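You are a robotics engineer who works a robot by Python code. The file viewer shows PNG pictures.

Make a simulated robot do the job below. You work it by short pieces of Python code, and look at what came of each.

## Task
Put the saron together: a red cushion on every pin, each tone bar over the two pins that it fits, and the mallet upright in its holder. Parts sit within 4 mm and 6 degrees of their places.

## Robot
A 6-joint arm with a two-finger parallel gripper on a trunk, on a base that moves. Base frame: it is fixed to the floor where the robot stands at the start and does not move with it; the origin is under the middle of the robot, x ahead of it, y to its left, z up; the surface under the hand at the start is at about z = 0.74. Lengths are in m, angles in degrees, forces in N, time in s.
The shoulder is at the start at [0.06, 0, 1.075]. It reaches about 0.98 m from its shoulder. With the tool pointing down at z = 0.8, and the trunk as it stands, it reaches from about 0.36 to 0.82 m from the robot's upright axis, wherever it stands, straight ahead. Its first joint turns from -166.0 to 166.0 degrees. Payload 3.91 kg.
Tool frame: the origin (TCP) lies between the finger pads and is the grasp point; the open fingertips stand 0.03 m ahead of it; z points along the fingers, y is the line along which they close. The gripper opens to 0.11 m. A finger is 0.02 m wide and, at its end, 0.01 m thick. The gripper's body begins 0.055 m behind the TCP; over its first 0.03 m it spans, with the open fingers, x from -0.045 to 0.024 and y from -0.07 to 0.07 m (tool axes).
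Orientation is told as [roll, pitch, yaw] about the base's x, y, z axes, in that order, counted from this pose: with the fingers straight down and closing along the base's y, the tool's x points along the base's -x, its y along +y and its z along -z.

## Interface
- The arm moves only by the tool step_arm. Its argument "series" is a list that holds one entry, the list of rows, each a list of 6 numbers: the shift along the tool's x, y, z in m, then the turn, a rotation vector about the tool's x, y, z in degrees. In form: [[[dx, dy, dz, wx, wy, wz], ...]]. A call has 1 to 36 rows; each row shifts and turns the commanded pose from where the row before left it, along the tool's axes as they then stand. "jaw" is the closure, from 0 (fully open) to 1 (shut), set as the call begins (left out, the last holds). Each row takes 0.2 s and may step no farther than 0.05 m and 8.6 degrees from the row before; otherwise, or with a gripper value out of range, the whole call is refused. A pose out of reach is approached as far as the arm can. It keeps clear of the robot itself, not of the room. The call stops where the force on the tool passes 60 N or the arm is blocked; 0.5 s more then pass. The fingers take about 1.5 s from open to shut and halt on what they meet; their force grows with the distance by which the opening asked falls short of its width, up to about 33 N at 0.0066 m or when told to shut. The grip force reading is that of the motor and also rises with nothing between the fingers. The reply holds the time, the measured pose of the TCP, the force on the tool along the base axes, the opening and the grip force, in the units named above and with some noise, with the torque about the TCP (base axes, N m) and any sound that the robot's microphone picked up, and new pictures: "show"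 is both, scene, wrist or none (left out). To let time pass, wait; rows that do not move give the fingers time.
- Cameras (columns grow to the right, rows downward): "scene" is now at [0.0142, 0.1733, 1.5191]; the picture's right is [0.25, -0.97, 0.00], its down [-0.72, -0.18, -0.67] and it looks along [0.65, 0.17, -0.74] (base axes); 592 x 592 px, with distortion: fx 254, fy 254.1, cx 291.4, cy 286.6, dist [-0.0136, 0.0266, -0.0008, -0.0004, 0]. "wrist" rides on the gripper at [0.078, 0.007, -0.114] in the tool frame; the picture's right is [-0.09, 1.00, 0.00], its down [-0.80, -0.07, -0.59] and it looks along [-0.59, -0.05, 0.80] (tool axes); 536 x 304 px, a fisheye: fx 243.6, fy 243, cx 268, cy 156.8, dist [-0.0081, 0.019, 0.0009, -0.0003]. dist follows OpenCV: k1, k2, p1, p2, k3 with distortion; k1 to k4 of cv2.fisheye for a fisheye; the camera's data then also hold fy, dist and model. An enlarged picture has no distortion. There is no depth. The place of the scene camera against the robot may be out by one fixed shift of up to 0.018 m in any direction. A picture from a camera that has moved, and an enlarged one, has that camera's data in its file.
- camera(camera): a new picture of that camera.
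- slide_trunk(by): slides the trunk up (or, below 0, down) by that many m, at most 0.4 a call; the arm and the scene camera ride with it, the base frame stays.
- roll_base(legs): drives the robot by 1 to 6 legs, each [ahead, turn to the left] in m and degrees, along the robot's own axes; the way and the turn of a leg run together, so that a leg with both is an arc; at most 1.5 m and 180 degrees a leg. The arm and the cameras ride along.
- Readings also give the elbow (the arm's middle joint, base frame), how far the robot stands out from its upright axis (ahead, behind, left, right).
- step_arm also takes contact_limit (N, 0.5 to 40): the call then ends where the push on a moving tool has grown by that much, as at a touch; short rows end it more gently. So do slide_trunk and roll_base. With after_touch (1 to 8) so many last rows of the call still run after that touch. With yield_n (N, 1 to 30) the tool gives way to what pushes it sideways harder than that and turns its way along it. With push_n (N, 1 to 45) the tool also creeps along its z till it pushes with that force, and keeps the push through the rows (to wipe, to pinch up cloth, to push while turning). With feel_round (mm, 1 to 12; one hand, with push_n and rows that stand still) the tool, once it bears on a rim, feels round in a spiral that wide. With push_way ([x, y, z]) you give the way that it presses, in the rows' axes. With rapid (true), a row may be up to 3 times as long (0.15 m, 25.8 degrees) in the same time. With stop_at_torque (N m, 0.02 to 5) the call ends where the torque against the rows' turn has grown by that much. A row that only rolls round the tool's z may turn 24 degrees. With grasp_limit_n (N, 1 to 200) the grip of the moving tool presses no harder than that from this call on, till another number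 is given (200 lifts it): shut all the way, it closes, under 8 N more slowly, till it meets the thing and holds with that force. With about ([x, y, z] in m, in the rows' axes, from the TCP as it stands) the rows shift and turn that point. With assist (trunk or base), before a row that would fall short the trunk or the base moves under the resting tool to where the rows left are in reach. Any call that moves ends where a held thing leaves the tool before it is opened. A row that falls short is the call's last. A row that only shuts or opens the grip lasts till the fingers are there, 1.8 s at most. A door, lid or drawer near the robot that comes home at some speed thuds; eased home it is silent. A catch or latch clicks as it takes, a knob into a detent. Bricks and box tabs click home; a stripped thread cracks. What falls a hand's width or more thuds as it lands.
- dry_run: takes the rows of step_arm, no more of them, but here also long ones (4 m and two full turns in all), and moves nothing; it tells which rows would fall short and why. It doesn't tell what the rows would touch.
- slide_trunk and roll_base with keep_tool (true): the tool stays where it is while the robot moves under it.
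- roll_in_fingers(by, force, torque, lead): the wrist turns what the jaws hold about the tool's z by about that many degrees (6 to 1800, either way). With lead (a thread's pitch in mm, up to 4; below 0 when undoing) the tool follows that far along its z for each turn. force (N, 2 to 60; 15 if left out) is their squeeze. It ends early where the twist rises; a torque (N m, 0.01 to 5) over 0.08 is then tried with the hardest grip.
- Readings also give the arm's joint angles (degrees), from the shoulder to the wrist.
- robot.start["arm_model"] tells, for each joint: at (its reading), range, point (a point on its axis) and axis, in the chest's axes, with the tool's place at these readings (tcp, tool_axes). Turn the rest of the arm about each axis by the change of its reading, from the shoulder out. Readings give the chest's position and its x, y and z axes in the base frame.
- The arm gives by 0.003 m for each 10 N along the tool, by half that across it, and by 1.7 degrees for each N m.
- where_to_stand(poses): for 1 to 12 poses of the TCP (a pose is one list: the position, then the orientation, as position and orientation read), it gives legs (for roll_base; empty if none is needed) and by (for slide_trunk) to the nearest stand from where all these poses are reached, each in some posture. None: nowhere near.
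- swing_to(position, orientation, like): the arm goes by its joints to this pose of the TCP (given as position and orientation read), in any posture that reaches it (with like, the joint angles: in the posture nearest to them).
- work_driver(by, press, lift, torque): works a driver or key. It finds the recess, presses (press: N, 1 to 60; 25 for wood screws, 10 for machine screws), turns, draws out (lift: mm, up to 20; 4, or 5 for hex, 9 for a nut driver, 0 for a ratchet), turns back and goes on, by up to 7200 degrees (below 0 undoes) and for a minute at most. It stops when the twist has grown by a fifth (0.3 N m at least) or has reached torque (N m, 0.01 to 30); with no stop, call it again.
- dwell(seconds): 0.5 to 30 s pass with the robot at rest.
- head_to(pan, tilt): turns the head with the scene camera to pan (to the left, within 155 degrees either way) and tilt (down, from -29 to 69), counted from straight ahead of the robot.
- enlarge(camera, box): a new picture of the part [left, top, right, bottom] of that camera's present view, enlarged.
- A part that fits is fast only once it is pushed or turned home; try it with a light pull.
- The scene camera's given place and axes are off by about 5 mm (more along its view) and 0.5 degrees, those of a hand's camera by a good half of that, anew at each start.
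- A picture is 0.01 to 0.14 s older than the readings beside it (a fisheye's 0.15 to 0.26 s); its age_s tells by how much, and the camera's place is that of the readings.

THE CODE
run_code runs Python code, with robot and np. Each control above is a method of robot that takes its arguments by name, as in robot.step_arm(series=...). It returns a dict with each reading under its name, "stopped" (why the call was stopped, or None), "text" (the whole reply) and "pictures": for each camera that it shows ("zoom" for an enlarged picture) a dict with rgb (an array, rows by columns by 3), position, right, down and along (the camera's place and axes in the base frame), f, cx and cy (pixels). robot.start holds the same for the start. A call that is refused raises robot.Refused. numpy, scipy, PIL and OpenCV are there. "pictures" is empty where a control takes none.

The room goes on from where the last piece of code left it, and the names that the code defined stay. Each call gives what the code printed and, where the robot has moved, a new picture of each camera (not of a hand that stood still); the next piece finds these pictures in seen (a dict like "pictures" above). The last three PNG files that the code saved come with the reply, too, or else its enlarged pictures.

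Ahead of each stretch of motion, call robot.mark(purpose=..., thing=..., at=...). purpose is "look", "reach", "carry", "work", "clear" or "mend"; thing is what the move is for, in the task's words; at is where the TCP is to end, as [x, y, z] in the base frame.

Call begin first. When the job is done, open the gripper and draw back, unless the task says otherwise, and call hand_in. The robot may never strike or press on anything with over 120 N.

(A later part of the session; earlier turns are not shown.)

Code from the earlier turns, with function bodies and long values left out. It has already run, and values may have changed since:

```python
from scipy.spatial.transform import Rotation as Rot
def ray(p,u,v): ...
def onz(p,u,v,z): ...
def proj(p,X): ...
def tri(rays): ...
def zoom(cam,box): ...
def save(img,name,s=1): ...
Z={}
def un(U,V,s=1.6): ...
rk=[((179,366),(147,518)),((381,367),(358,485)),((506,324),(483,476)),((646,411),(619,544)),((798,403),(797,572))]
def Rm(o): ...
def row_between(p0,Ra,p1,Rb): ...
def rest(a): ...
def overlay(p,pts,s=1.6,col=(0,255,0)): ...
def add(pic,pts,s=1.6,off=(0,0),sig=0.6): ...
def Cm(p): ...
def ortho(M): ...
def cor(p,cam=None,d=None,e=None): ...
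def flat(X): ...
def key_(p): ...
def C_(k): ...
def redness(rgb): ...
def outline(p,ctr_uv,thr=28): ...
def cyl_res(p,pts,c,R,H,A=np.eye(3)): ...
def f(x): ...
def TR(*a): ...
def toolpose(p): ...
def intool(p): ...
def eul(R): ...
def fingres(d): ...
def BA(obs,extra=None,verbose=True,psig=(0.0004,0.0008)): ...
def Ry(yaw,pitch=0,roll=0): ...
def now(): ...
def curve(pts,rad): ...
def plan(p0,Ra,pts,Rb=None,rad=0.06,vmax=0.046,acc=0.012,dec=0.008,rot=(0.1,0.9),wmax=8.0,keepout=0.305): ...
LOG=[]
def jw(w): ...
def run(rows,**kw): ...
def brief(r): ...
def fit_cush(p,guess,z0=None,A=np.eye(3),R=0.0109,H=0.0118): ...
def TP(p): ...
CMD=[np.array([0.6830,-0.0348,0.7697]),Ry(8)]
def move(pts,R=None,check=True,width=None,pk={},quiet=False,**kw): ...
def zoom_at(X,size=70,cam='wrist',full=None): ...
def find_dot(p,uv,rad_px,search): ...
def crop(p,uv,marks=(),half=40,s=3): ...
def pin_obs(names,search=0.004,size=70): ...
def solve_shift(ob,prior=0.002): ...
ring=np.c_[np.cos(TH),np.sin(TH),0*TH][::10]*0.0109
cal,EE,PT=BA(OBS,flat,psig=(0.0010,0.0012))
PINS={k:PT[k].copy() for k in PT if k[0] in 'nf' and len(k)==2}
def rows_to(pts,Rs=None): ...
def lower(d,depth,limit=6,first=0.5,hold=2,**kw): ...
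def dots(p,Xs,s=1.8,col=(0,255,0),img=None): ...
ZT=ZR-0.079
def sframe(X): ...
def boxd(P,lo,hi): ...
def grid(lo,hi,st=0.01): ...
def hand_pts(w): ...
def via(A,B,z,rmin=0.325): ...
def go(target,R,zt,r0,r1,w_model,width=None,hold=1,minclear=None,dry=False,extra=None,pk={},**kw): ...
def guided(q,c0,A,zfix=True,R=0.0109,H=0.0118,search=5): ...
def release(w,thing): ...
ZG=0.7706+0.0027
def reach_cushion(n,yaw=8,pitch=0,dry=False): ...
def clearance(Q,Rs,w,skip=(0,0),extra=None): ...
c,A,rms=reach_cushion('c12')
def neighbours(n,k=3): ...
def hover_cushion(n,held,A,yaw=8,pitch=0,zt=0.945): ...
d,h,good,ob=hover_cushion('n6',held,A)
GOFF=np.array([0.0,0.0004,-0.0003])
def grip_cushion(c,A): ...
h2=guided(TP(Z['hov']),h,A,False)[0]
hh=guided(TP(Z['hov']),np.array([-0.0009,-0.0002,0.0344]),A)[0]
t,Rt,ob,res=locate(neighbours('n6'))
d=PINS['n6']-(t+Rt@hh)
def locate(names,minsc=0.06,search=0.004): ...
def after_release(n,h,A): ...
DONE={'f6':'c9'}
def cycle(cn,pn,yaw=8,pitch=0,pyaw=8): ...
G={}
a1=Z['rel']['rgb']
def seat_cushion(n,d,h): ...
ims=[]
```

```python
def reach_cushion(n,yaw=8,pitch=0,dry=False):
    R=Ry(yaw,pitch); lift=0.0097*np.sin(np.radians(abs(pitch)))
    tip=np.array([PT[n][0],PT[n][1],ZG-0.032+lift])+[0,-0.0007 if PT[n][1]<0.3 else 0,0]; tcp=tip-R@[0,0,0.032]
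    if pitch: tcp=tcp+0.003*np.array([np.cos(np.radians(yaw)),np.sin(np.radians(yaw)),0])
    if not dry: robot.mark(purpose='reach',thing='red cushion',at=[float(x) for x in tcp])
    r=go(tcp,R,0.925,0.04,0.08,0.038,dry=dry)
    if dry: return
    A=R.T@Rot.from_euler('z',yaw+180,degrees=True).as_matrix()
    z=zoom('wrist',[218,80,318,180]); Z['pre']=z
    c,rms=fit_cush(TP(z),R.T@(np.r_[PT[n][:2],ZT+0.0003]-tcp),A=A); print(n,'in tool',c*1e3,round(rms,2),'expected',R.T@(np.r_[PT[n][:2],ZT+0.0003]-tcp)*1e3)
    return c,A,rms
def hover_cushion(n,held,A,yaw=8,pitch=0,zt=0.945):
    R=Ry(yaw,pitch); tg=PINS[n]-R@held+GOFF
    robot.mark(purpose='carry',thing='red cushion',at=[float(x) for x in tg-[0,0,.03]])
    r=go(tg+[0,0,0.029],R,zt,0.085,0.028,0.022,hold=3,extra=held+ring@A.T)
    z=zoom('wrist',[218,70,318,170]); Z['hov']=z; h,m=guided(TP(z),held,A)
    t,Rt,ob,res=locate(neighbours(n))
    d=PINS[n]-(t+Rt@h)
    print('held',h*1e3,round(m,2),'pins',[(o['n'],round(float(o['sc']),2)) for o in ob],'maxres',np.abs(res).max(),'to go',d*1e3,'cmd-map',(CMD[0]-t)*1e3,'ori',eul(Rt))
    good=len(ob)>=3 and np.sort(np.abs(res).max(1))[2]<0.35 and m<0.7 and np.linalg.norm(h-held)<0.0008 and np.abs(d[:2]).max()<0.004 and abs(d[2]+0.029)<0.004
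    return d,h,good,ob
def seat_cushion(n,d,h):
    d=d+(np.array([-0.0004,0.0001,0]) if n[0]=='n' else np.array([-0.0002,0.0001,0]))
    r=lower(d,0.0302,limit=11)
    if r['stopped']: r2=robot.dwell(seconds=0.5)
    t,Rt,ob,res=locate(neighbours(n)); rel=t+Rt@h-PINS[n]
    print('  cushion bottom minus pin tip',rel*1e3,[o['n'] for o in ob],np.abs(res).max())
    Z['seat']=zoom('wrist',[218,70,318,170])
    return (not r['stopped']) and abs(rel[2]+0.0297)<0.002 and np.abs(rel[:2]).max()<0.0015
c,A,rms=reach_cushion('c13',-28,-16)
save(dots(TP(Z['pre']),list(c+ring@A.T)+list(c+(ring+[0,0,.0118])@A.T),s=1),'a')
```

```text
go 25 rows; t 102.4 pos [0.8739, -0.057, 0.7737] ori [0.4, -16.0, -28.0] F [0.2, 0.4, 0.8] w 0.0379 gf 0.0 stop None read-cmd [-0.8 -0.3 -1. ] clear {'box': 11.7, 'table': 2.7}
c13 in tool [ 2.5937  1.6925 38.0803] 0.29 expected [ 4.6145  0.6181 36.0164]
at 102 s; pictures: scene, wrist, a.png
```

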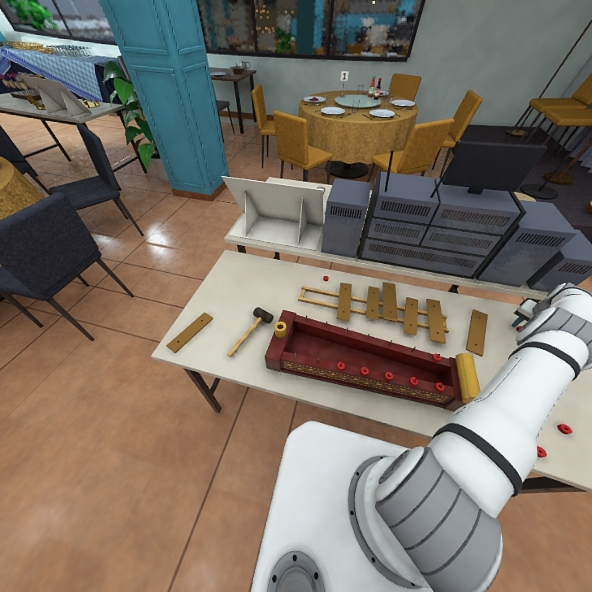

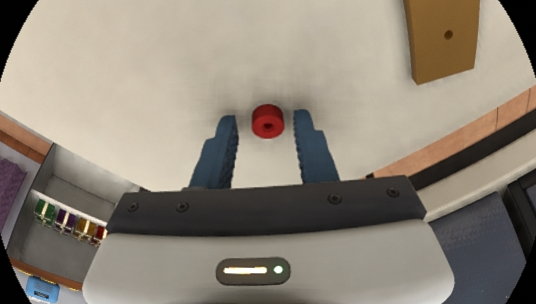

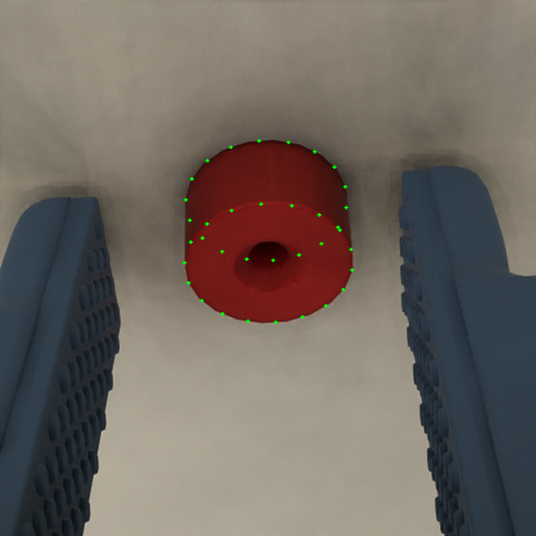

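```python
held=grip_cushion(np.array([0.003,0,0.0368]),A); a1=dots(TP(Z['post']),list(held+ring@A.T)+list(held+(ring+[0,0,.0118])@A.T),s=1)
d,h,good,ob=hover_cushion('f5',held,A,8,-16); print(good, guided(TP(Z['hov']),h,A,False))
save(np.hstack([a1,dots(TP(Z['hov']),list(h+ring@A.T)+list(h+(ring+[0,0,.0118])@A.T),s=1)]),'a')
```

```text
grip t 104.0 pos [0.873, -0.0561, 0.7746] ori [0.3, -16.0, -28.0] F [0.5, -1.0, 0.6] w 0.0206 gf 12.0 stop None
  free [ 2.1317 -0.0375 36.5658] 0.18
go 22 rows; t 108.5 pos [0.5651, 0.302, 0.9112] ori [0.1, -15.9, 8.0] F [-0.1, 0.3, 0.5] w 0.0206 gf 12.6 stop None read-cmd [-0.4 -0.3 -0.9] clear {'table': 11.9}
held [ 2.039  -0.0739 36.8158] 0.19 pins [('f5', 0.42), ('f4', 0.34), ('f6', 0.31), ('f3', 0.27), ('f2', 0.28)] maxres 0.16 to go [  1.0906   0.5092 -28.4726] cmd-map [0.9727 0.8658 0.1972] ori [  0.0084 -15.8673   7.9222]
True (array([ 0.0021, -0.0001,  0.0368]), 0.1898044421950785)
at 109 s; pictures: scene, wrist, a.png
```

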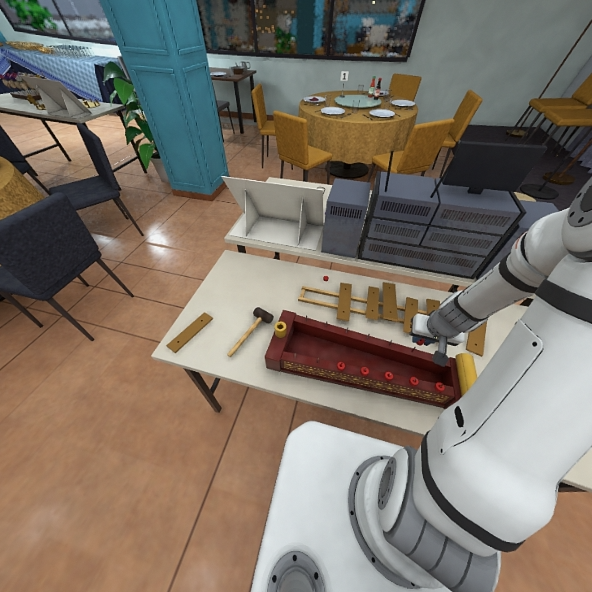

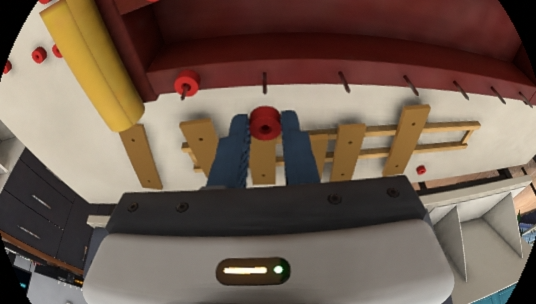

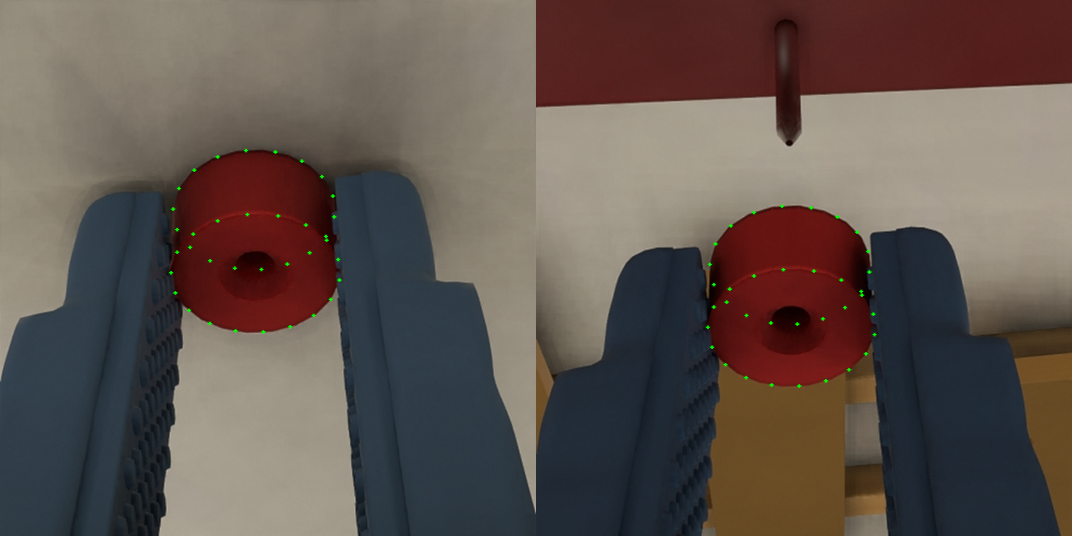

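```python
ok=seat_cushion('f5',d,h); print(ok)
if ok:
    release(0.038,'red cushion'); after_release('f5',h,A); DONE['f5']='c13'; a1=Z['rel']['rgb']
    cycle('c6','f4',98,-15,8); save(np.hstack([a1,Z['rel']['rgb']]),'a')
else: save(Z['seat'],'a')
```

```text
lower t 111.9 pos [0.5675, 0.3037, 0.8549] ori [0.2, -16.1, 8.0] F [-0.8, -0.2, -0.5] w 0.0203 gf 12.8 stop None [-0.81, -0.46, 0.37] read-cmd [1.1 0.8 1.5]
  cushion bottom minus pin tip [  1.0927   0.4142 -29.1054] ['f5', 'f4', 'f6', 'f3', 'f2'] 0.55
True
open t 112.7 pos [0.5677, 0.3037, 0.8547] ori [0.2, -16.1, 8.0] F [-0.1, 0.4, -0.1] w 0.0386 gf 0.0 stop None
  released: cushion minus seat [ 1.7231  0.4222 -0.9757] 0.26
== c6 -> f4
go 25 rows; t 118.1 pos [0.5536, 0.0811, 0.7744] ori [-0.3, -15.3, 97.8] F [0.7, -0.2, 0.1] w 0.0386 gf 0.1 stop None read-cmd [-1.   0.7 -0.3] clear {'box': 13.9, 'table': 2.7}
c6 in tool [ 2.8124  0.7699 39.0994] 0.31 expected [ 3.5144 -0.0974 36.2032]
grip t 119.4 pos [0.5541, 0.0811, 0.7747] ori [-0.4, -15.4, 98.3] F [1.3, 0.0, 0.2] w 0.0213 gf 12.5 stop None
  free [ 2.0942 -0.0815 37.8659] 0.19
go 27 rows; t 124.9 pos [0.5576, 0.3705, 0.9147] ori [0.3, -15.2, 7.7] F [-0.2, -0.4, 0.0] w 0.0213 gf 11.9 stop None read-cmd [-2.2  0.2  1.3] clear {'table': 10.8}
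held [ 1.9894 -0.1238 38.1159] 0.16 pins [('f4', 0.42), ('f3', 0.33), ('f5', 0.31), ('f2', 0.33), ('f6', 0.4)] maxres 0.23 to go [  0.8783   0.0008 -29.095 ] cmd-map [ 0.956   0.5065 -0.377 ] ori [  0.2206 -15.181    7.8215]
lower t 127.9 pos [0.5598, 0.3705, 0.8553] ori [-0.3, -15.1, 7.8] F [-0.4, 0.1, 0.6] w 0.0213 gf 12.1 stop None [-0.42, 0.18, 0.82] read-cmd [-0.7  0.1  1.1]
  cushion bottom minus pin tip [  0.8253  -0.1668 -29.8356] ['f4', 'f3', 'f5', 'f2', 'f6'] 0.24
open t 128.7 pos [0.5601, 0.3706, 0.8548] ori [0.0, -14.9, 7.6] F [-0.6, -0.1, -0.4] w 0.038 gf 0.1 stop None
  released: cushion minus seat [ 2.1254  0.0148 -1.0286] 0.2
at 129 s; pictures: scene, wrist, a.png
```

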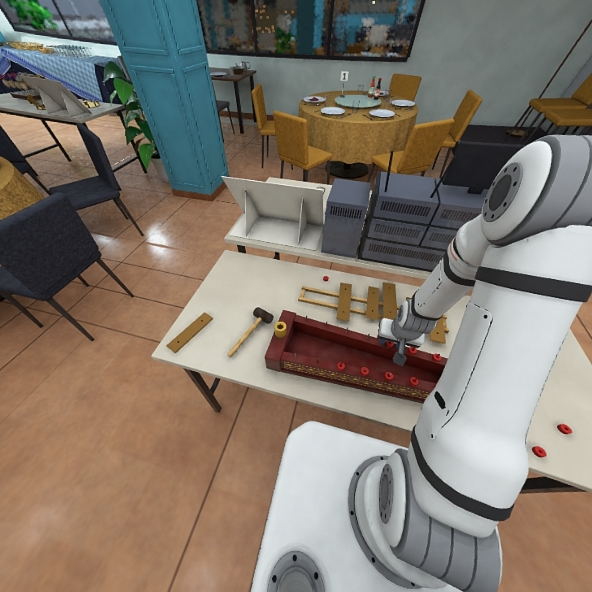

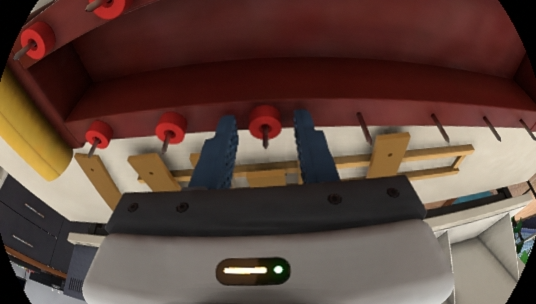

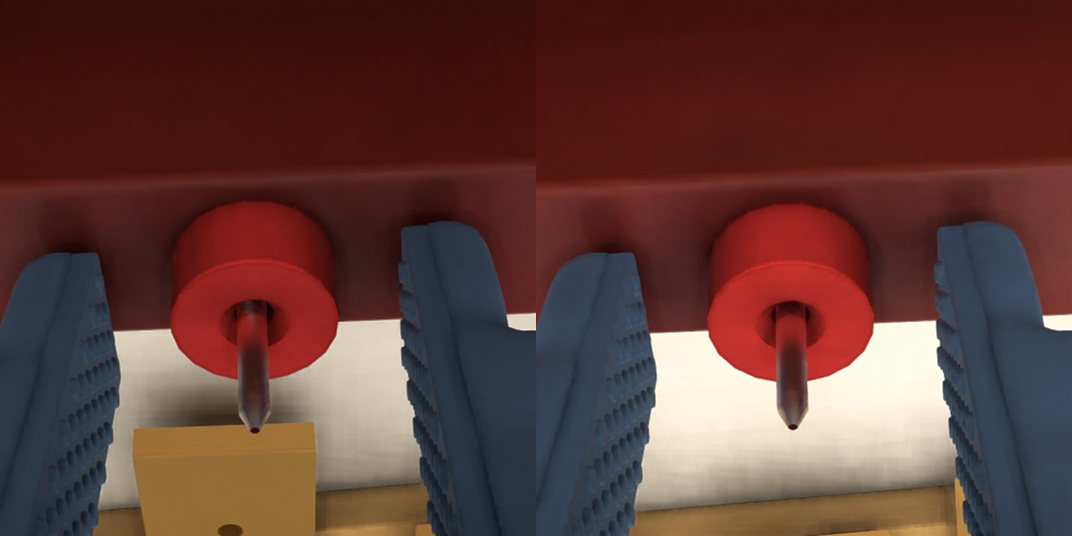

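```python
ims=[]
for cn,pn in [('c5','f3'),('c2','f2'),('c4','f1')]:
    cycle(cn,pn); ims.append(Z['rel']['rgb'][130:450,110:430])
save(np.hstack(ims),'a')
```

```text
== c5 -> f3
go 18 rows; t 132.7 pos [0.5574, 0.0308, 0.7721] ori [0.4, -0.3, 8.0] F [-0.3, 0.0, -1.2] w 0.038 gf 0.0 stop None read-cmd [-0.3  1.  -1.2] clear {'box': 14.2, 'table': 2.8}
c5 in tool [-0.9038  0.6831 35.7846] 0.33 expected [-0.0974  0.6932 34.4591]
grip t 134.3 pos [0.5573, 0.0305, 0.7724] ori [0.4, -0.3, 8.0] F [-0.5, -0.3, 1.5] w 0.0207 gf 12.7 stop None
  free [ 0.1231 -0.0918 34.6933] 0.2
go 21 rows; t 138.8 pos [0.56, 0.4393, 0.9115] ori [0.4, -0.4, 8.0] F [-0.2, -0.3, -0.6] w 0.0207 gf 12.3 stop None read-cmd [-1.6  0.4  0.3] clear {'table': 11.1}
held [-0.0756 -0.1301 34.9433] 0.19 pins [('f3', 0.37), ('f2', 0.26), ('f4', 0.3), ('f1', 0.32), ('f5', 0.34)] maxres 0.24 to go [  0.9753   0.1808 -29.431 ] cmd-map [ 1.1729  0.7178 -0.7306] ori [ 0.2137 -0.2524  8.0887]
lower t 141.8 pos [0.5616, 0.4398, 0.8522] ori [0.4, -0.4, 8.0] F [-1.3, -0.8, 1.8] w 0.0207 gf 12.7 stop None [-1.51, 0.54, 1.36] read-cmd [-0.8  0.6  0.6]
  cushion bottom minus pin tip [  0.8797  -0.1676 -29.5972] ['f3', 'f2', 'f4', 'f1', 'f5'] 0.19
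open t 142.6 pos [0.562, 0.4399, 0.8517] ori [0.4, -0.3, 8.0] F [-0.5, -0.4, -0.1] w 0.0375 gf 0.2 stop None
  released: cushion minus seat [ 1.5372 -0.0721 -1.0041] 0.21
== c2 -> f2
go 19 rows; t 146.7 pos [0.4782, 0.0425, 0.7746] ori [0.4, -0.3, 8.0] F [0.0, 0.8, 0.5] w 0.0375 gf 0.1 stop None read-cmd [-1.5  1.9  1.3] clear {'roll': 10.2, 'box': 13.6, 'table': 2.8}
c2 in tool [-1.301  -1.081  34.7804] 0.34 expected [-0.0974  0.6932 34.4591]
grip t 148.2 pos [0.4785, 0.0425, 0.7742] ori [0.4, -0.3, 8.0] F [-0.4, 0.4, -0.6] w 0.0211 gf 12.3 stop None
  free [-1.0663 -0.1036 34.0943] 0.19
go 22 rows; t 152.7 pos [0.5543, 0.5068, 0.9117] ori [0.4, -0.3, 8.0] F [0.4, 0.0, 0.9] w 0.0211 gf 12.1 stop None read-cmd [-0.4  0.4  1.2] clear {'roll': 10.9, 'table': 12.1}
held [-1.3185 -0.138  34.3443] 0.17 pins [('f2', 0.38), ('f1', 0.27), ('f3', 0.31), ('f0', 0.34), ('f4', 0.33)] maxres 0.14 to go [ -0.5813   0.7532 -30.1133] cmd-map [-0.4105  1.3285 -1.4103] ori [ 0.2808 -0.1359  8.0579]
lower t 155.9 pos [0.553, 0.5073, 0.8518] ori [0.4, -0.3, 8.0] F [-1.0, 0.5, -0.2] w 0.0211 gf 12.5 stop None [-0.08, 0.2, 0.03] read-cmd [-0.9  0.1  1.6]
  cushion bottom minus pin tip [ -0.1245   0.2914 -29.7204] ['f2', 'f1', 'f3', 'f0', 'f4'] 0.32
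open t 156.7 pos [0.5531, 0.5074, 0.8516] ori [0.4, -0.3, 8.0] F [0.3, 0.2, 0.2] w 0.0382 gf 0.0 stop None
  released: cushion minus seat [ 0.4995  0.3604 -0.692 ] 0.25
== c4 -> f1
go 22 rows; t 161.3 pos [0.5575, -0.0156, 0.7719] ori [0.4, -0.3, 8.0] F [-0.5, -0.2, -0.7] w 0.0382 gf 0.1 stop None read-cmd [-0.6  1.9 -1.4] clear {'box': 12.0, 'table': 2.8}
c4 in tool [ 0.9607 -0.3674 34.8906] 0.35 expected [-0.0974  0.6932 34.4591]
grip t 162.9 pos [0.5574, -0.0157, 0.7721] ori [0.4, -0.2, 7.9] F [0.0, 0.6, 0.0] w 0.0201 gf 12.4 stop None
  free [ 1.1092 -0.1213 33.7979] 0.24
go 25 rows; t 168.0 pos [0.551, 0.5751, 0.9134] ori [0.4, -0.2, 7.9] F [1.3, -0.1, -0.3] w 0.0201 gf 12.1 stop None read-cmd [0.1 0.6 3.1] clear {'table': 12.2}
held [ 0.8789 -0.1503 34.0479] 0.22 pins [('f1', 0.39), ('f0', 0.26), ('f2', 0.36), ('f3', 0.3), ('f4', 0.25)] maxres 0.15 to go [ -1.4087   0.6666 -31.0301] cmd-map [-1.2342  1.3091 -2.3331] ori [ 0.3882 -0.1915  8.0652]
lower t 171.2 pos [0.5492, 0.5755, 0.8511] ori [0.4, -0.3, 7.9] F [0.4, 0.7, 1.3] w 0.0201 gf 12.1 stop None [0.12, -0.38, 1.37] read-cmd [-0.1  0.3  2.1]
  cushion bottom minus pin tip [ -0.2682   0.2301 -29.8713] ['f1', 'f0', 'f2', 'f3', 'f4'] 0.23
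open t 172.0 pos [0.5498, 0.5758, 0.8505] ori [0.4, -0.2, 7.9] F [-0.2, -0.3, 0.2] w 0.0383 gf 0.0 stop None
  released: cushion minus seat [ 0.3744  0.2785 -0.6754] 0.27
at 172 s; pictures: scene, wrist, a.png
```

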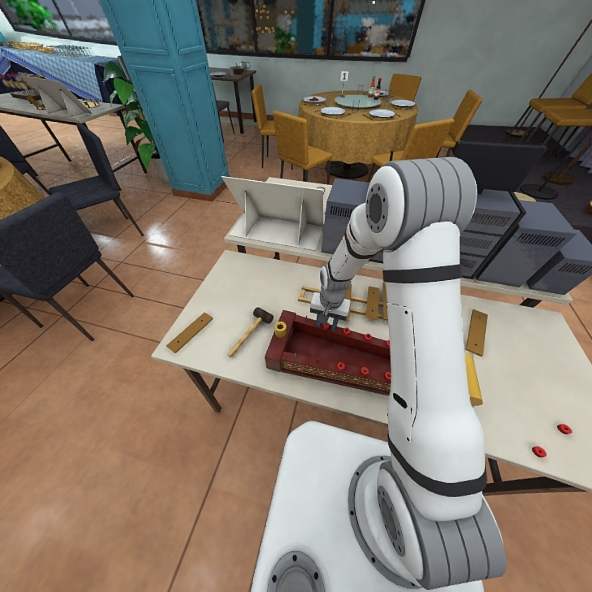

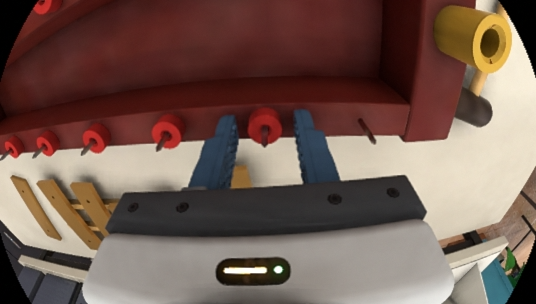

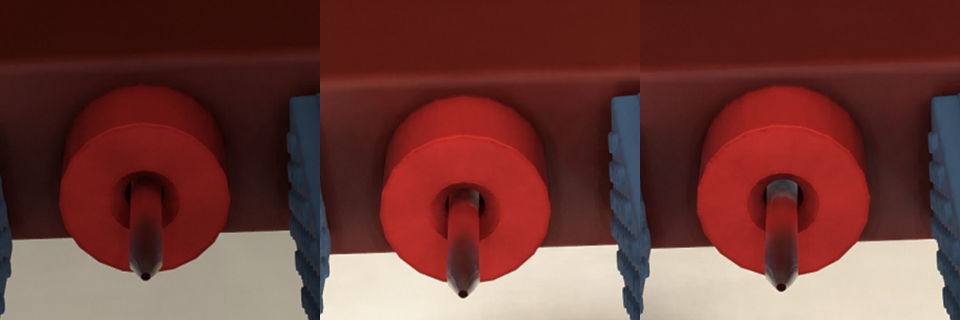

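```python
def resync(names,Rfix=None):
    t,Rt,ob,res=locate(names); o=np.mean([r['orientation'] for r in LOG[-3:]],0)
    Rn=Rm(0.5*(o+eul(Rt))) if Rfix is None else Rfix
    print('resync',(CMD[0]-t)*1e3,eul(Rn)); CMD[0],CMD[1]=t.copy(),Rn
    return t,Rt
def located(z,t):
    q=cor(z,'wrist'); q['position']=q['position']+(t-toolpose(z)[0]); return q
t,Rt=resync(neighbours('f1')); GOFF=np.zeros(3)
VIEW={}
VIEW['hold_f1']=located(zoom_at(PT['hold']-[0,0,.005],90),t)
ims=[]
for cn,pn in [('c3','n1'),('c1','n0')]:
    cycle(cn,pn); ims.append(Z['rel']['rgb'][130:450,110:430])
t,Rt,ob,res=locate(neighbours('n0'))
VIEW['hold_n0']=located(zoom_at(PT['hold']-[0,0,.005],90),t)
save(np.hstack(ims),'a'); save(np.hstack([VIEW['hold_f1']['rgb'],VIEW['hold_n0']['rgb']]),'b')
```

```text
resync [-1.2391  1.0879 -1.4303] [ 0.3823 -0.1966  7.9659]
== c3 -> n1
go 25 rows; t 177.3 pos [0.5576, -0.1113, 0.7751] ori [0.0, 0.1, 8.1] F [0.0, 0.5, 0.4] w 0.0383 gf 0.1 stop None read-cmd [-1.5  1.5  1.8] clear {'box': 12.5, 'table': 2.8}
c3 in tool [-2.3969 -0.9933 36.9189] 0.3 expected [-0.0974  0.6932 34.4591]
grip t 178.8 pos [0.5577, -0.1109, 0.7753] ori [0.0, 0.1, 8.1] F [0.3, 0.1, 1.4] w 0.0213 gf 12.9 stop None
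  free [-2.3873 -0.0769 37.5502] 0.21
go 27 rows; t 184.3 pos [0.4152, 0.5571, 0.9137] ori [0.0, 0.1, 8.1] F [-0.9, -0.6, 0.4] w 0.0212 gf 12.6 stop None read-cmd [-1.7  2.6 -0.6] clear {'table': 8.5}
held [-2.7062 -0.1227 37.8002] 0.3 pins [('n1', 0.27), ('n0', 0.14), ('n2', 0.18), ('n3', 0.21), ('n4', 0.2)] maxres 0.19 to go [  0.2741  -1.2861 -28.9979] cmd-map [ 0.3907 -1.3849 -0.0031] ori [-0.1343  0.1201  8.1073]
lower t 187.3 pos [0.4166, 0.5549, 0.8566] ori [0.1, 0.1, 8.1] F [-1.7, 2.3, 1.8] w 0.0212 gf 12.8 stop None [-0.65, 2.24, 1.45] read-cmd [-0.2  1.6  1.5]
  cushion bottom minus pin tip [ -1.2688   0.5346 -27.6373] ['n1', 'n0', 'n2', 'n3'] 1.33
Traceback (most recent call last):
  File "code36", line 14, in <module>
    cycle(cn,pn); ims.append(Z['rel']['rgb'][130:450,110:430])
    ~~~~~^^^^^^^
  File "code30", line 25, in cycle
    if not ok: save(Z['seat'],'a'); raise RuntimeError('seat check')
                                    ^^^^^^^^^^^^^^^^^^^^^^^^^^^^^^^^
RuntimeError: seat check
at 187 s; pictures: scene, wrist, a.png
```

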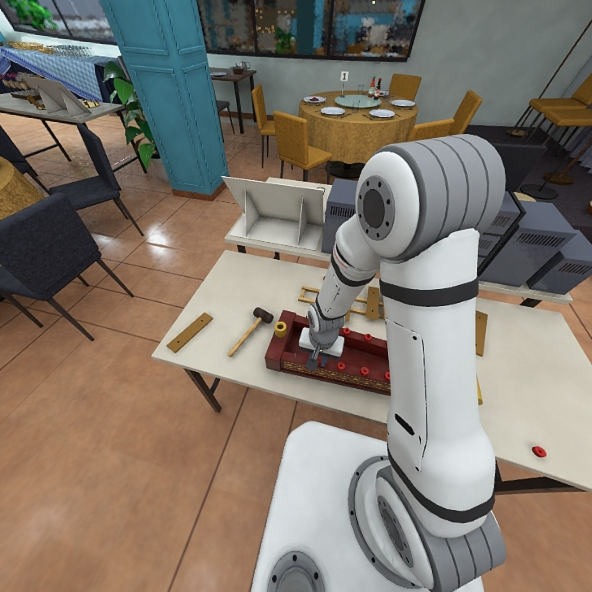

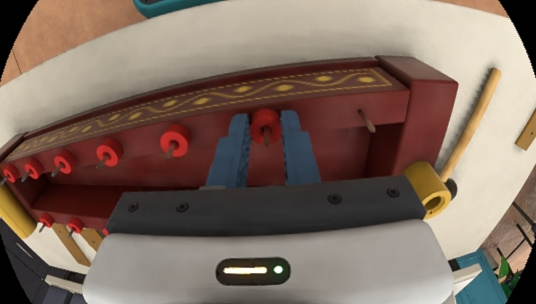

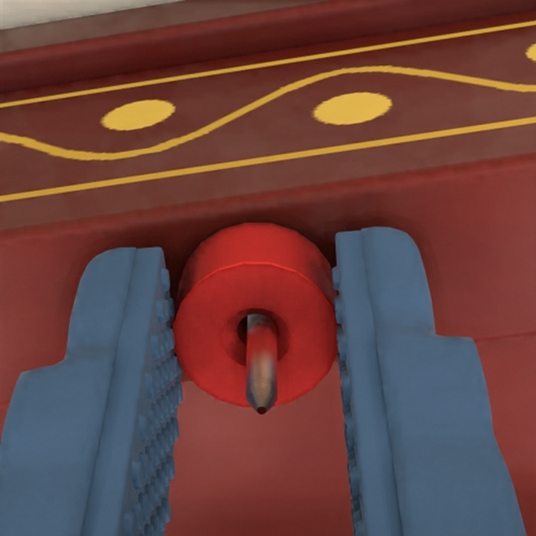

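```python
release(0.038,'red cushion'); after_release('n1',G['h'],G['A']); DONE['n1']='c3'; ims=[Z['rel']['rgb'][130:450,110:430]]
ZG=0.7720
def locate(names,minsc=0.06,search=0.004):
    ob=[o for o in pin_obs(names,search) if o['sc']>minsc]; e,res=solve_shift(ob,0.003)
    if np.abs(res).max()>0.45 and len(ob)>3:
        cand=[]
        for i in range(len(ob)):
            o2=ob[:i]+ob[i+1:]; e2,r2=solve_shift(o2,0.003); cand.append((np.abs(r2).max()+np.linalg.norm(e2)*30,i,e2,r2))
        _,i,e,res=min(cand,key=lambda c:c[0]); ob=ob[:i]+ob[i+1:]
    t,Rt=toolpose(ob[0]['z']); return t+e,Rt,ob,res
cycle('c1','n0'); ims.append(Z['rel']['rgb'][130:450,110:430])
t,Rt,ob,res=locate(neighbours('n0'))
VIEW['hold_n0']=located(zoom_at(PT['hold']-[0,0,.005],90),t)
VIEW['mal_n0']=located(zoom('wrist',[380,30,520,170]),t)
save(np.hstack(ims),'a'); save(np.hstack([VIEW['hold_f1']['rgb'],VIEW['hold_n0']['rgb'],VIEW['mal_n0']['rgb']]),'b')
```

```text
open t 188.1 pos [0.416, 0.5538, 0.8554] ori [-0.4, -0.1, 8.2] F [-0.2, 0.2, 0.0] w 0.0379 gf 0.1 stop None
  released: cushion minus seat [ 0.3731 -0.4391 -0.5127] 0.24
== c1 -> n0
go 23 rows; t 192.9 pos [0.4658, -0.0426, 0.7745] ori [-0.1, 0.1, 8.1] F [0.2, -0.8, -0.8] w 0.0379 gf 0.0 stop None read-cmd [-2.   1.2  2.5] clear {'table': 1.5}
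c1 in tool [-2.0714  0.2414 38.2271] 0.3 expected [-0.0974  0.6932 33.1591]
grip t 194.3 pos [0.4659, -0.0425, 0.7745] ori [-0.1, 0.1, 8.1] F [-0.8, -0.1, 0.7] w 0.0209 gf 12.6 stop None
  free [-1.6512 -0.1335 36.4927] 0.21
go 27 rows; t 199.8 pos [0.4042, 0.6247, 0.9136] ori [-0.1, 0.1, 8.1] F [-0.4, -0.5, 0.3] w 0.0209 gf 12.2 stop None read-cmd [0.5 3.5 0.3] clear {'table': 8.1}
held [-2.0146 -0.1374 36.7427] 0.35 pins [('n0', 0.26), ('n1', 0.2), ('n2', 0.22), ('n3', 0.19)] maxres 0.2 to go [ -0.421   -1.5672 -29.1421] cmd-map [-0.1932 -1.6716 -0.142 ] ori [-0.2291  0.0213  8.04  ]
lower t 202.8 pos [0.4017, 0.622, 0.8549] ori [-0.1, 0.0, 8.1] F [-0.5, 0.3, -0.6] w 0.0209 gf 12.3 stop None [1.18, 0.17, 0.75] read-cmd [-1.1  2.2  1. ]
  cushion bottom minus pin tip [ -0.4367  -0.335  -29.1191] ['n0', 'n1', 'n2'] 0.07
open t 203.6 pos [0.4018, 0.622, 0.8546] ori [-0.1, 0.1, 8.1] F [-0.6, 0.9, 0.5] w 0.038 gf 0.0 stop None
  released: cushion minus seat [ 0.2072 -0.2788 -1.1404] 0.22
at 204 s; pictures: scene, wrist, a.png, b.png
```

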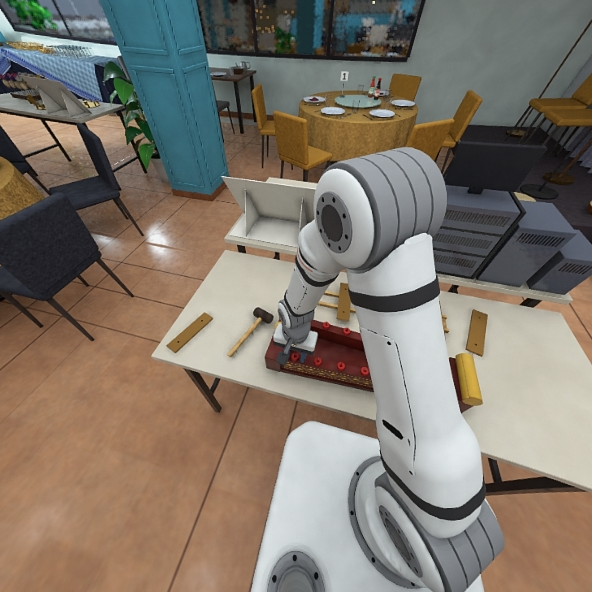

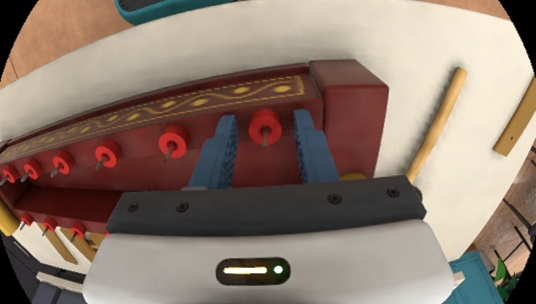

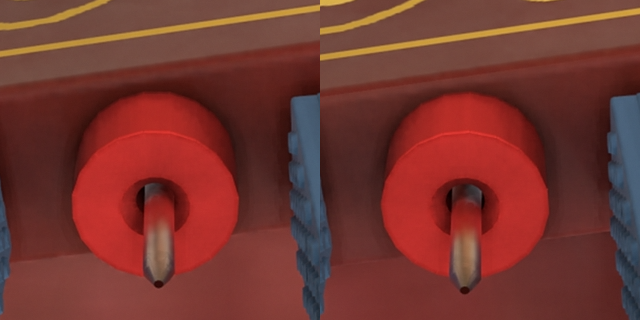

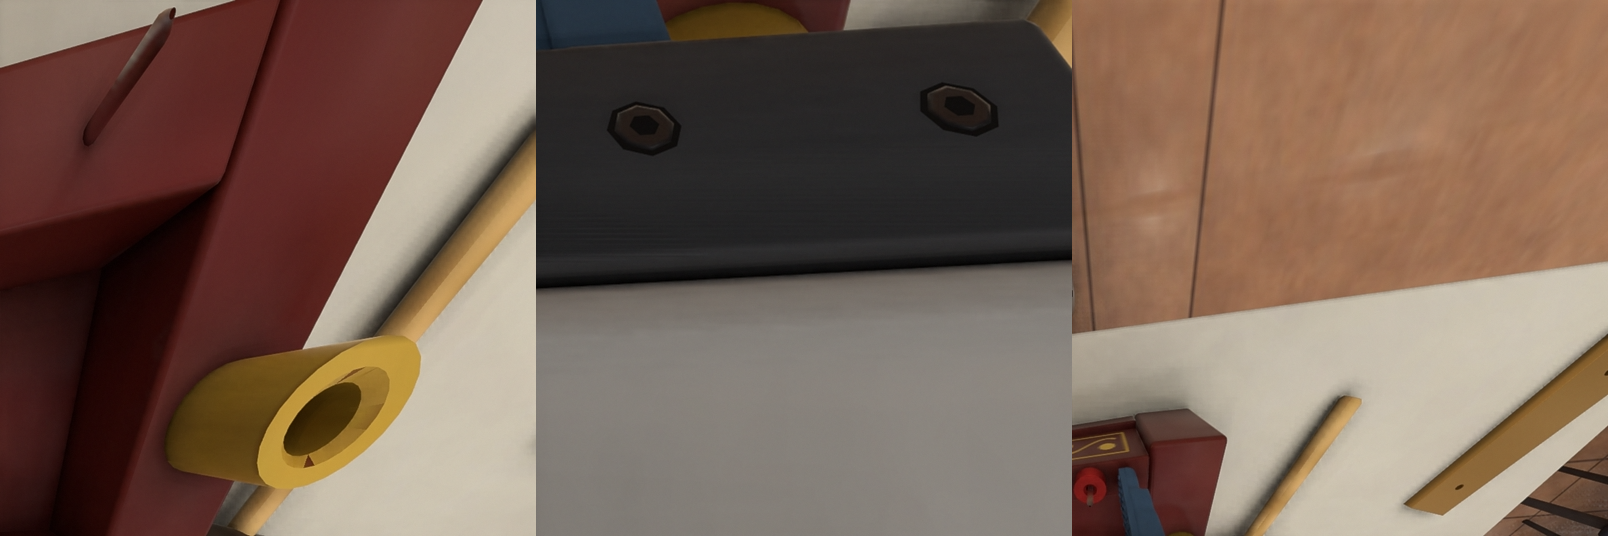

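```python
resync(neighbours('n0'),Rm([-0.12,0.06,8.07])); CMD[0]+=[0,-0.0004,-0.0004]
ZG=0.7735
cycle('c14','f0')
t,Rt,ob,res=locate(neighbours('f0'))
VIEW['hold_f0']=located(zoom_at(PT['hold']-[0,0,.005],80),t)
VIEW['mal_f0']=located(zoom('wrist',[380,30,490,140]),t)
save(np.hstack([Z['rel']['rgb'],VIEW['hold_f0']['rgb'],VIEW['mal_f0']['rgb']]),'b')
```

```text
resync [-0.253  -1.4084 -0.0272] [-0.12  0.06  8.07]
== c14 -> f0
go 19 rows; t 207.7 pos [0.8285, 0.6624, 0.7747] ori [-0.1, 0.1, 8.1] F [-0.3, 0.0, 1.5] w 0.038 gf 0.1 stop None read-cmd [ 0.5 -1.3  1.2] clear {'table': 3.0}
c14 in tool [-1.0958  2.4825 36.8597] 0.35 expected [ 0.      0.     34.6591]
grip t 209.3 pos [0.828, 0.662, 0.7747] ori [-0.1, 0.1, 8.1] F [0.3, -0.4, 1.2] w 0.021 gf 13.4 stop None
  free [-0.3308 -0.0657 36.5404] 0.24
go 18 rows; t 213.0 pos [0.5436, 0.6432, 0.9159] ori [-0.1, 0.1, 8.1] F [-0.4, 0.8, -0.2] w 0.021 gf 13.2 stop None read-cmd [0.1 1.7 2.6] clear {'table': 9.6}
held [-0.4492 -0.0966 36.7904] 0.21 pins [('f0', 0.35), ('f1', 0.35), ('f2', 0.31), ('f3', 0.24)] maxres 0.1 to go [ -0.3021   1.4071 -31.4847] cmd-map [-0.3526  1.2007 -2.4845] ori [-0.2813  0.096   8.1192]
lower t 216.2 pos [0.5427, 0.6442, 0.855] ori [-0.2, 0.1, 8.1] F [0.7, -0.2, 4.5] w 0.021 gf 11.8 stop None [-0.07, -0.03, 4.14] read-cmd [-0.2  1.1  3.4]
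  cushion bottom minus pin tip [ -0.2439   0.4111 -29.9706] ['f0', 'f1', 'f2', 'f3'] 0.07
open t 217.0 pos [0.542, 0.6441, 0.8521] ori [-0.2, 0.1, 8.1] F [0.2, 0.3, 0.1] w 0.0378 gf 0.1 stop None
  released: cushion minus seat [ 0.1108  0.3362 -0.6542] 0.28
at 217 s; pictures: scene, wrist, b.png
```

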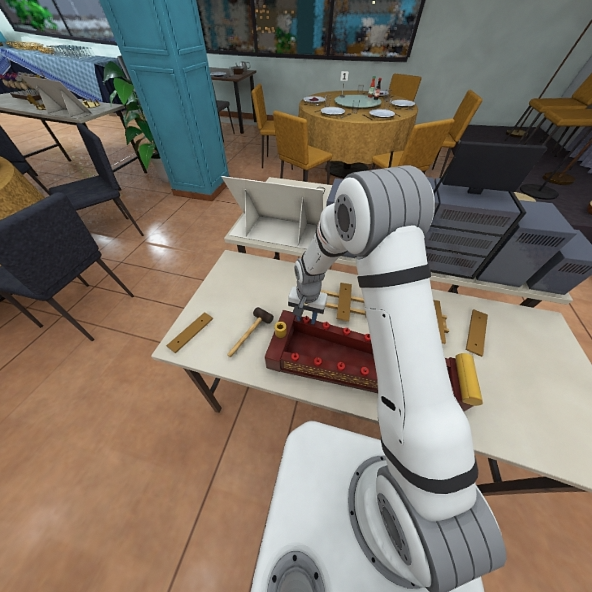

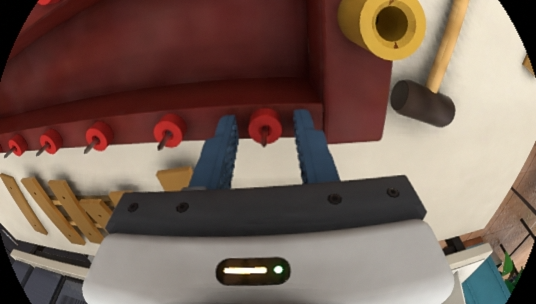

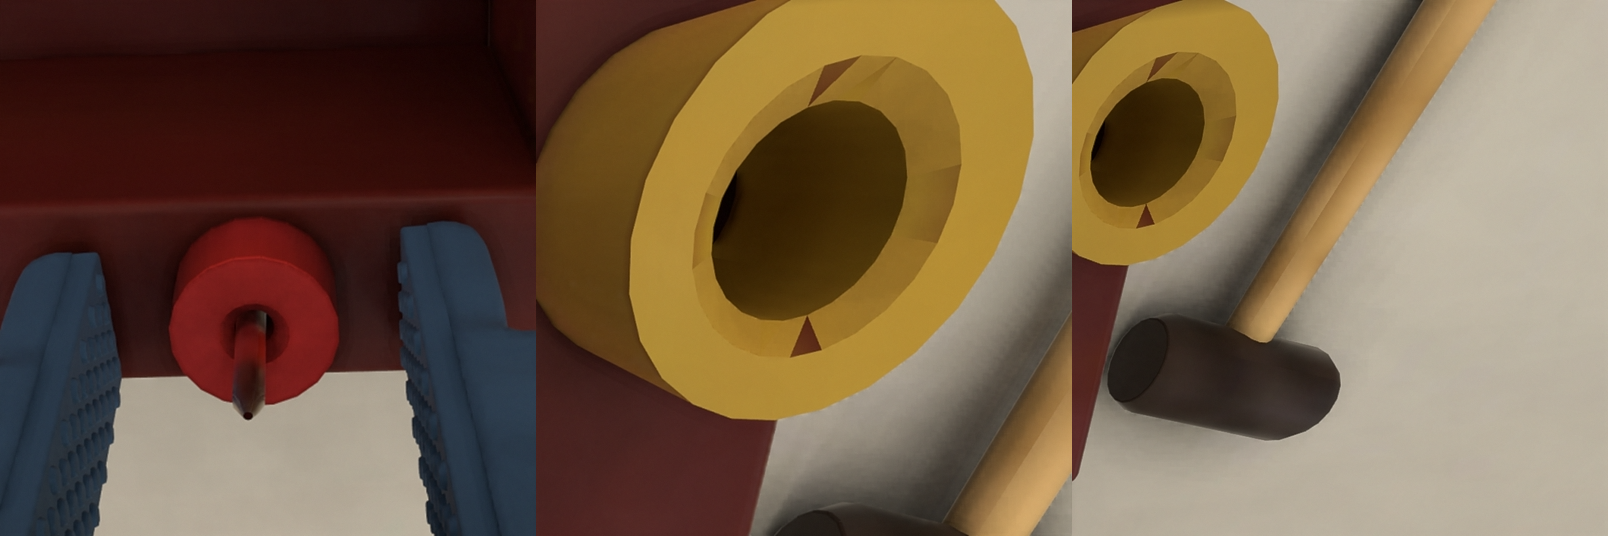

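```python
print({k:PT[k] for k in PT if k[0] in 'rb'},ZT)
CORN={'r1':('rack',[(146,326),(229,328),(185,565),(96,563)]),'r2':('rack',[(352,326),(428,331),(391,534),(311,529)]),'r4':('rack',[(616,367),(695,376),(654,595),(568,585)]),'r5':('rack',[(756,360),(842,366),(846,622),(748,618)]),
'bR':('barR',[(333,170),(433,194),(350,490),(238,458)]),'bL':('barL',[(530,281),(605,316),(229,637),(148,596)])}
HOLE={'r1':rk[0],'r2':rk[1],'r4':rk[3],'r5':rk[4],'bR':((369,226),(311,421)),'bL':((501,352),(265,550))}
for k,(pic,cs) in CORN.items():
    z=ZT+0.008 if k[0]=='b' else ZT+0.022
    q=C_(pic); P=np.array([onz(q,*un(*c),z) for c in cs]); Hh=np.array([onz(q,*un(*c),z) for c in HOLE[k]])
    ax=Hh[0]-Hh[1]; s=np.linalg.norm(ax); ax/=s; bx=np.array([-ax[1],ax[0],0]); c=Hh.mean(0)
    print(k,'ctr',c,'yaw %.1f span %.4f'%(np.degrees(np.arctan2(ax[1],ax[0])),s),'along',(P-c)@ax,'across',(P-c)@bx)
# tipped bar: corners seen from both stands
for nm,a,b in [('r3 nearL',('rack',430,513,1.6),('w1rack',335,353,1.6)),('r3 nearR',('rack',527,518,1.6),('w1rack',335,353,1.6)),('r3 nearL',('rack',430,513,1.6),('w1rack',545,344,1.6)),('r2 nearR top',('rack',391,534,1.6),('w1rack',616,282,1.6)),('r2 nearR bot',('rack',390,546,1.6),('w1rack',617,266,1.6))]: print(nm,TR(a,b))
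Z['s2barR']=zoom('scene',[440,290,540,390]);Z['s2barL']=zoom('scene',[150,290,235,375]);Z['s2mal']=zoom('scene',[215,290,300,375])
save(np.hstack([Z['s2barL']['rgb'],Z['s2mal']['rgb']]),'a',1.6)
```

```text
{'r1n': array([0.6766, 0.5422, 0.7607]), 'r2n': array([0.7258, 0.4449, 0.7612]), 'r3n': array([0.7439, 0.3828, 0.7664]), 'r4n': array([0.7206, 0.3051, 0.7605]), 'r4f': array([0.8196, 0.3126, 0.7608]), 'r5n': array([0.7252, 0.2151, 0.76  ]), 'bRn': array([0.7427, 0.0874, 0.7456]), 'r1f': array([0.79  , 0.5679, 0.7599]), 'r2f': array([0.8161, 0.4598, 0.7612]), 'bRf': array([0.8738, 0.0711, 0.7453])} 0.7385409269503787
r1 ctr [0.7329 0.555  0.7605] yaw 12.6 span 0.1156 along [ 0.0901  0.0903 -0.0895 -0.0899] across [ 0.0231 -0.0234 -0.0239  0.0208]
r2 ctr [0.7717 0.4528 0.7605] yaw 9.5 span 0.0914 along [ 0.078   0.0777 -0.0788 -0.0791] across [ 0.0206 -0.0222 -0.0215  0.0195]
r4 ctr [0.7699 0.3089 0.7605] yaw 4.2 span 0.0996 along [ 0.0816  0.0823 -0.0809 -0.0821] across [ 0.021  -0.0225 -0.022   0.0208]
r5 ctr [0.7855 0.2249 0.7605] yaw 9.1 span 0.1240 along [ 0.0944  0.0942 -0.0929 -0.095 ] across [ 0.0231 -0.0239 -0.024   0.0238]
bR ctr [0.8072 0.0794 0.7465] yaw -7.0 span 0.1312 along [ 0.0977  0.0988 -0.0982 -0.0983] across [ 0.0235 -0.0241 -0.0235  0.0247]
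bL ctr [0.3767 1.0192 0.7465] yaw -10.3 span 0.1080 along [ 0.0865  0.0862 -0.0863 -0.0872] across [ 0.0214 -0.0232 -0.0231  0.0215]
r3 nearL (array([0.6362, 0.3677, 0.8666]), np.float64(0.0147))
r3 nearR (array([0.7175, 0.3528, 0.7693]), np.float64(0.0003))
r3 nearL (array([0.7152, 0.4032, 0.7622]), np.float64(0.0001))
r2 nearR top (array([0.6969, 0.4186, 0.761 ]), np.float64(0.0001))
r2 nearR bot (array([0.6985, 0.4196, 0.7506]), np.float64(0.0003))
at 217 s; pictures: a.png
```

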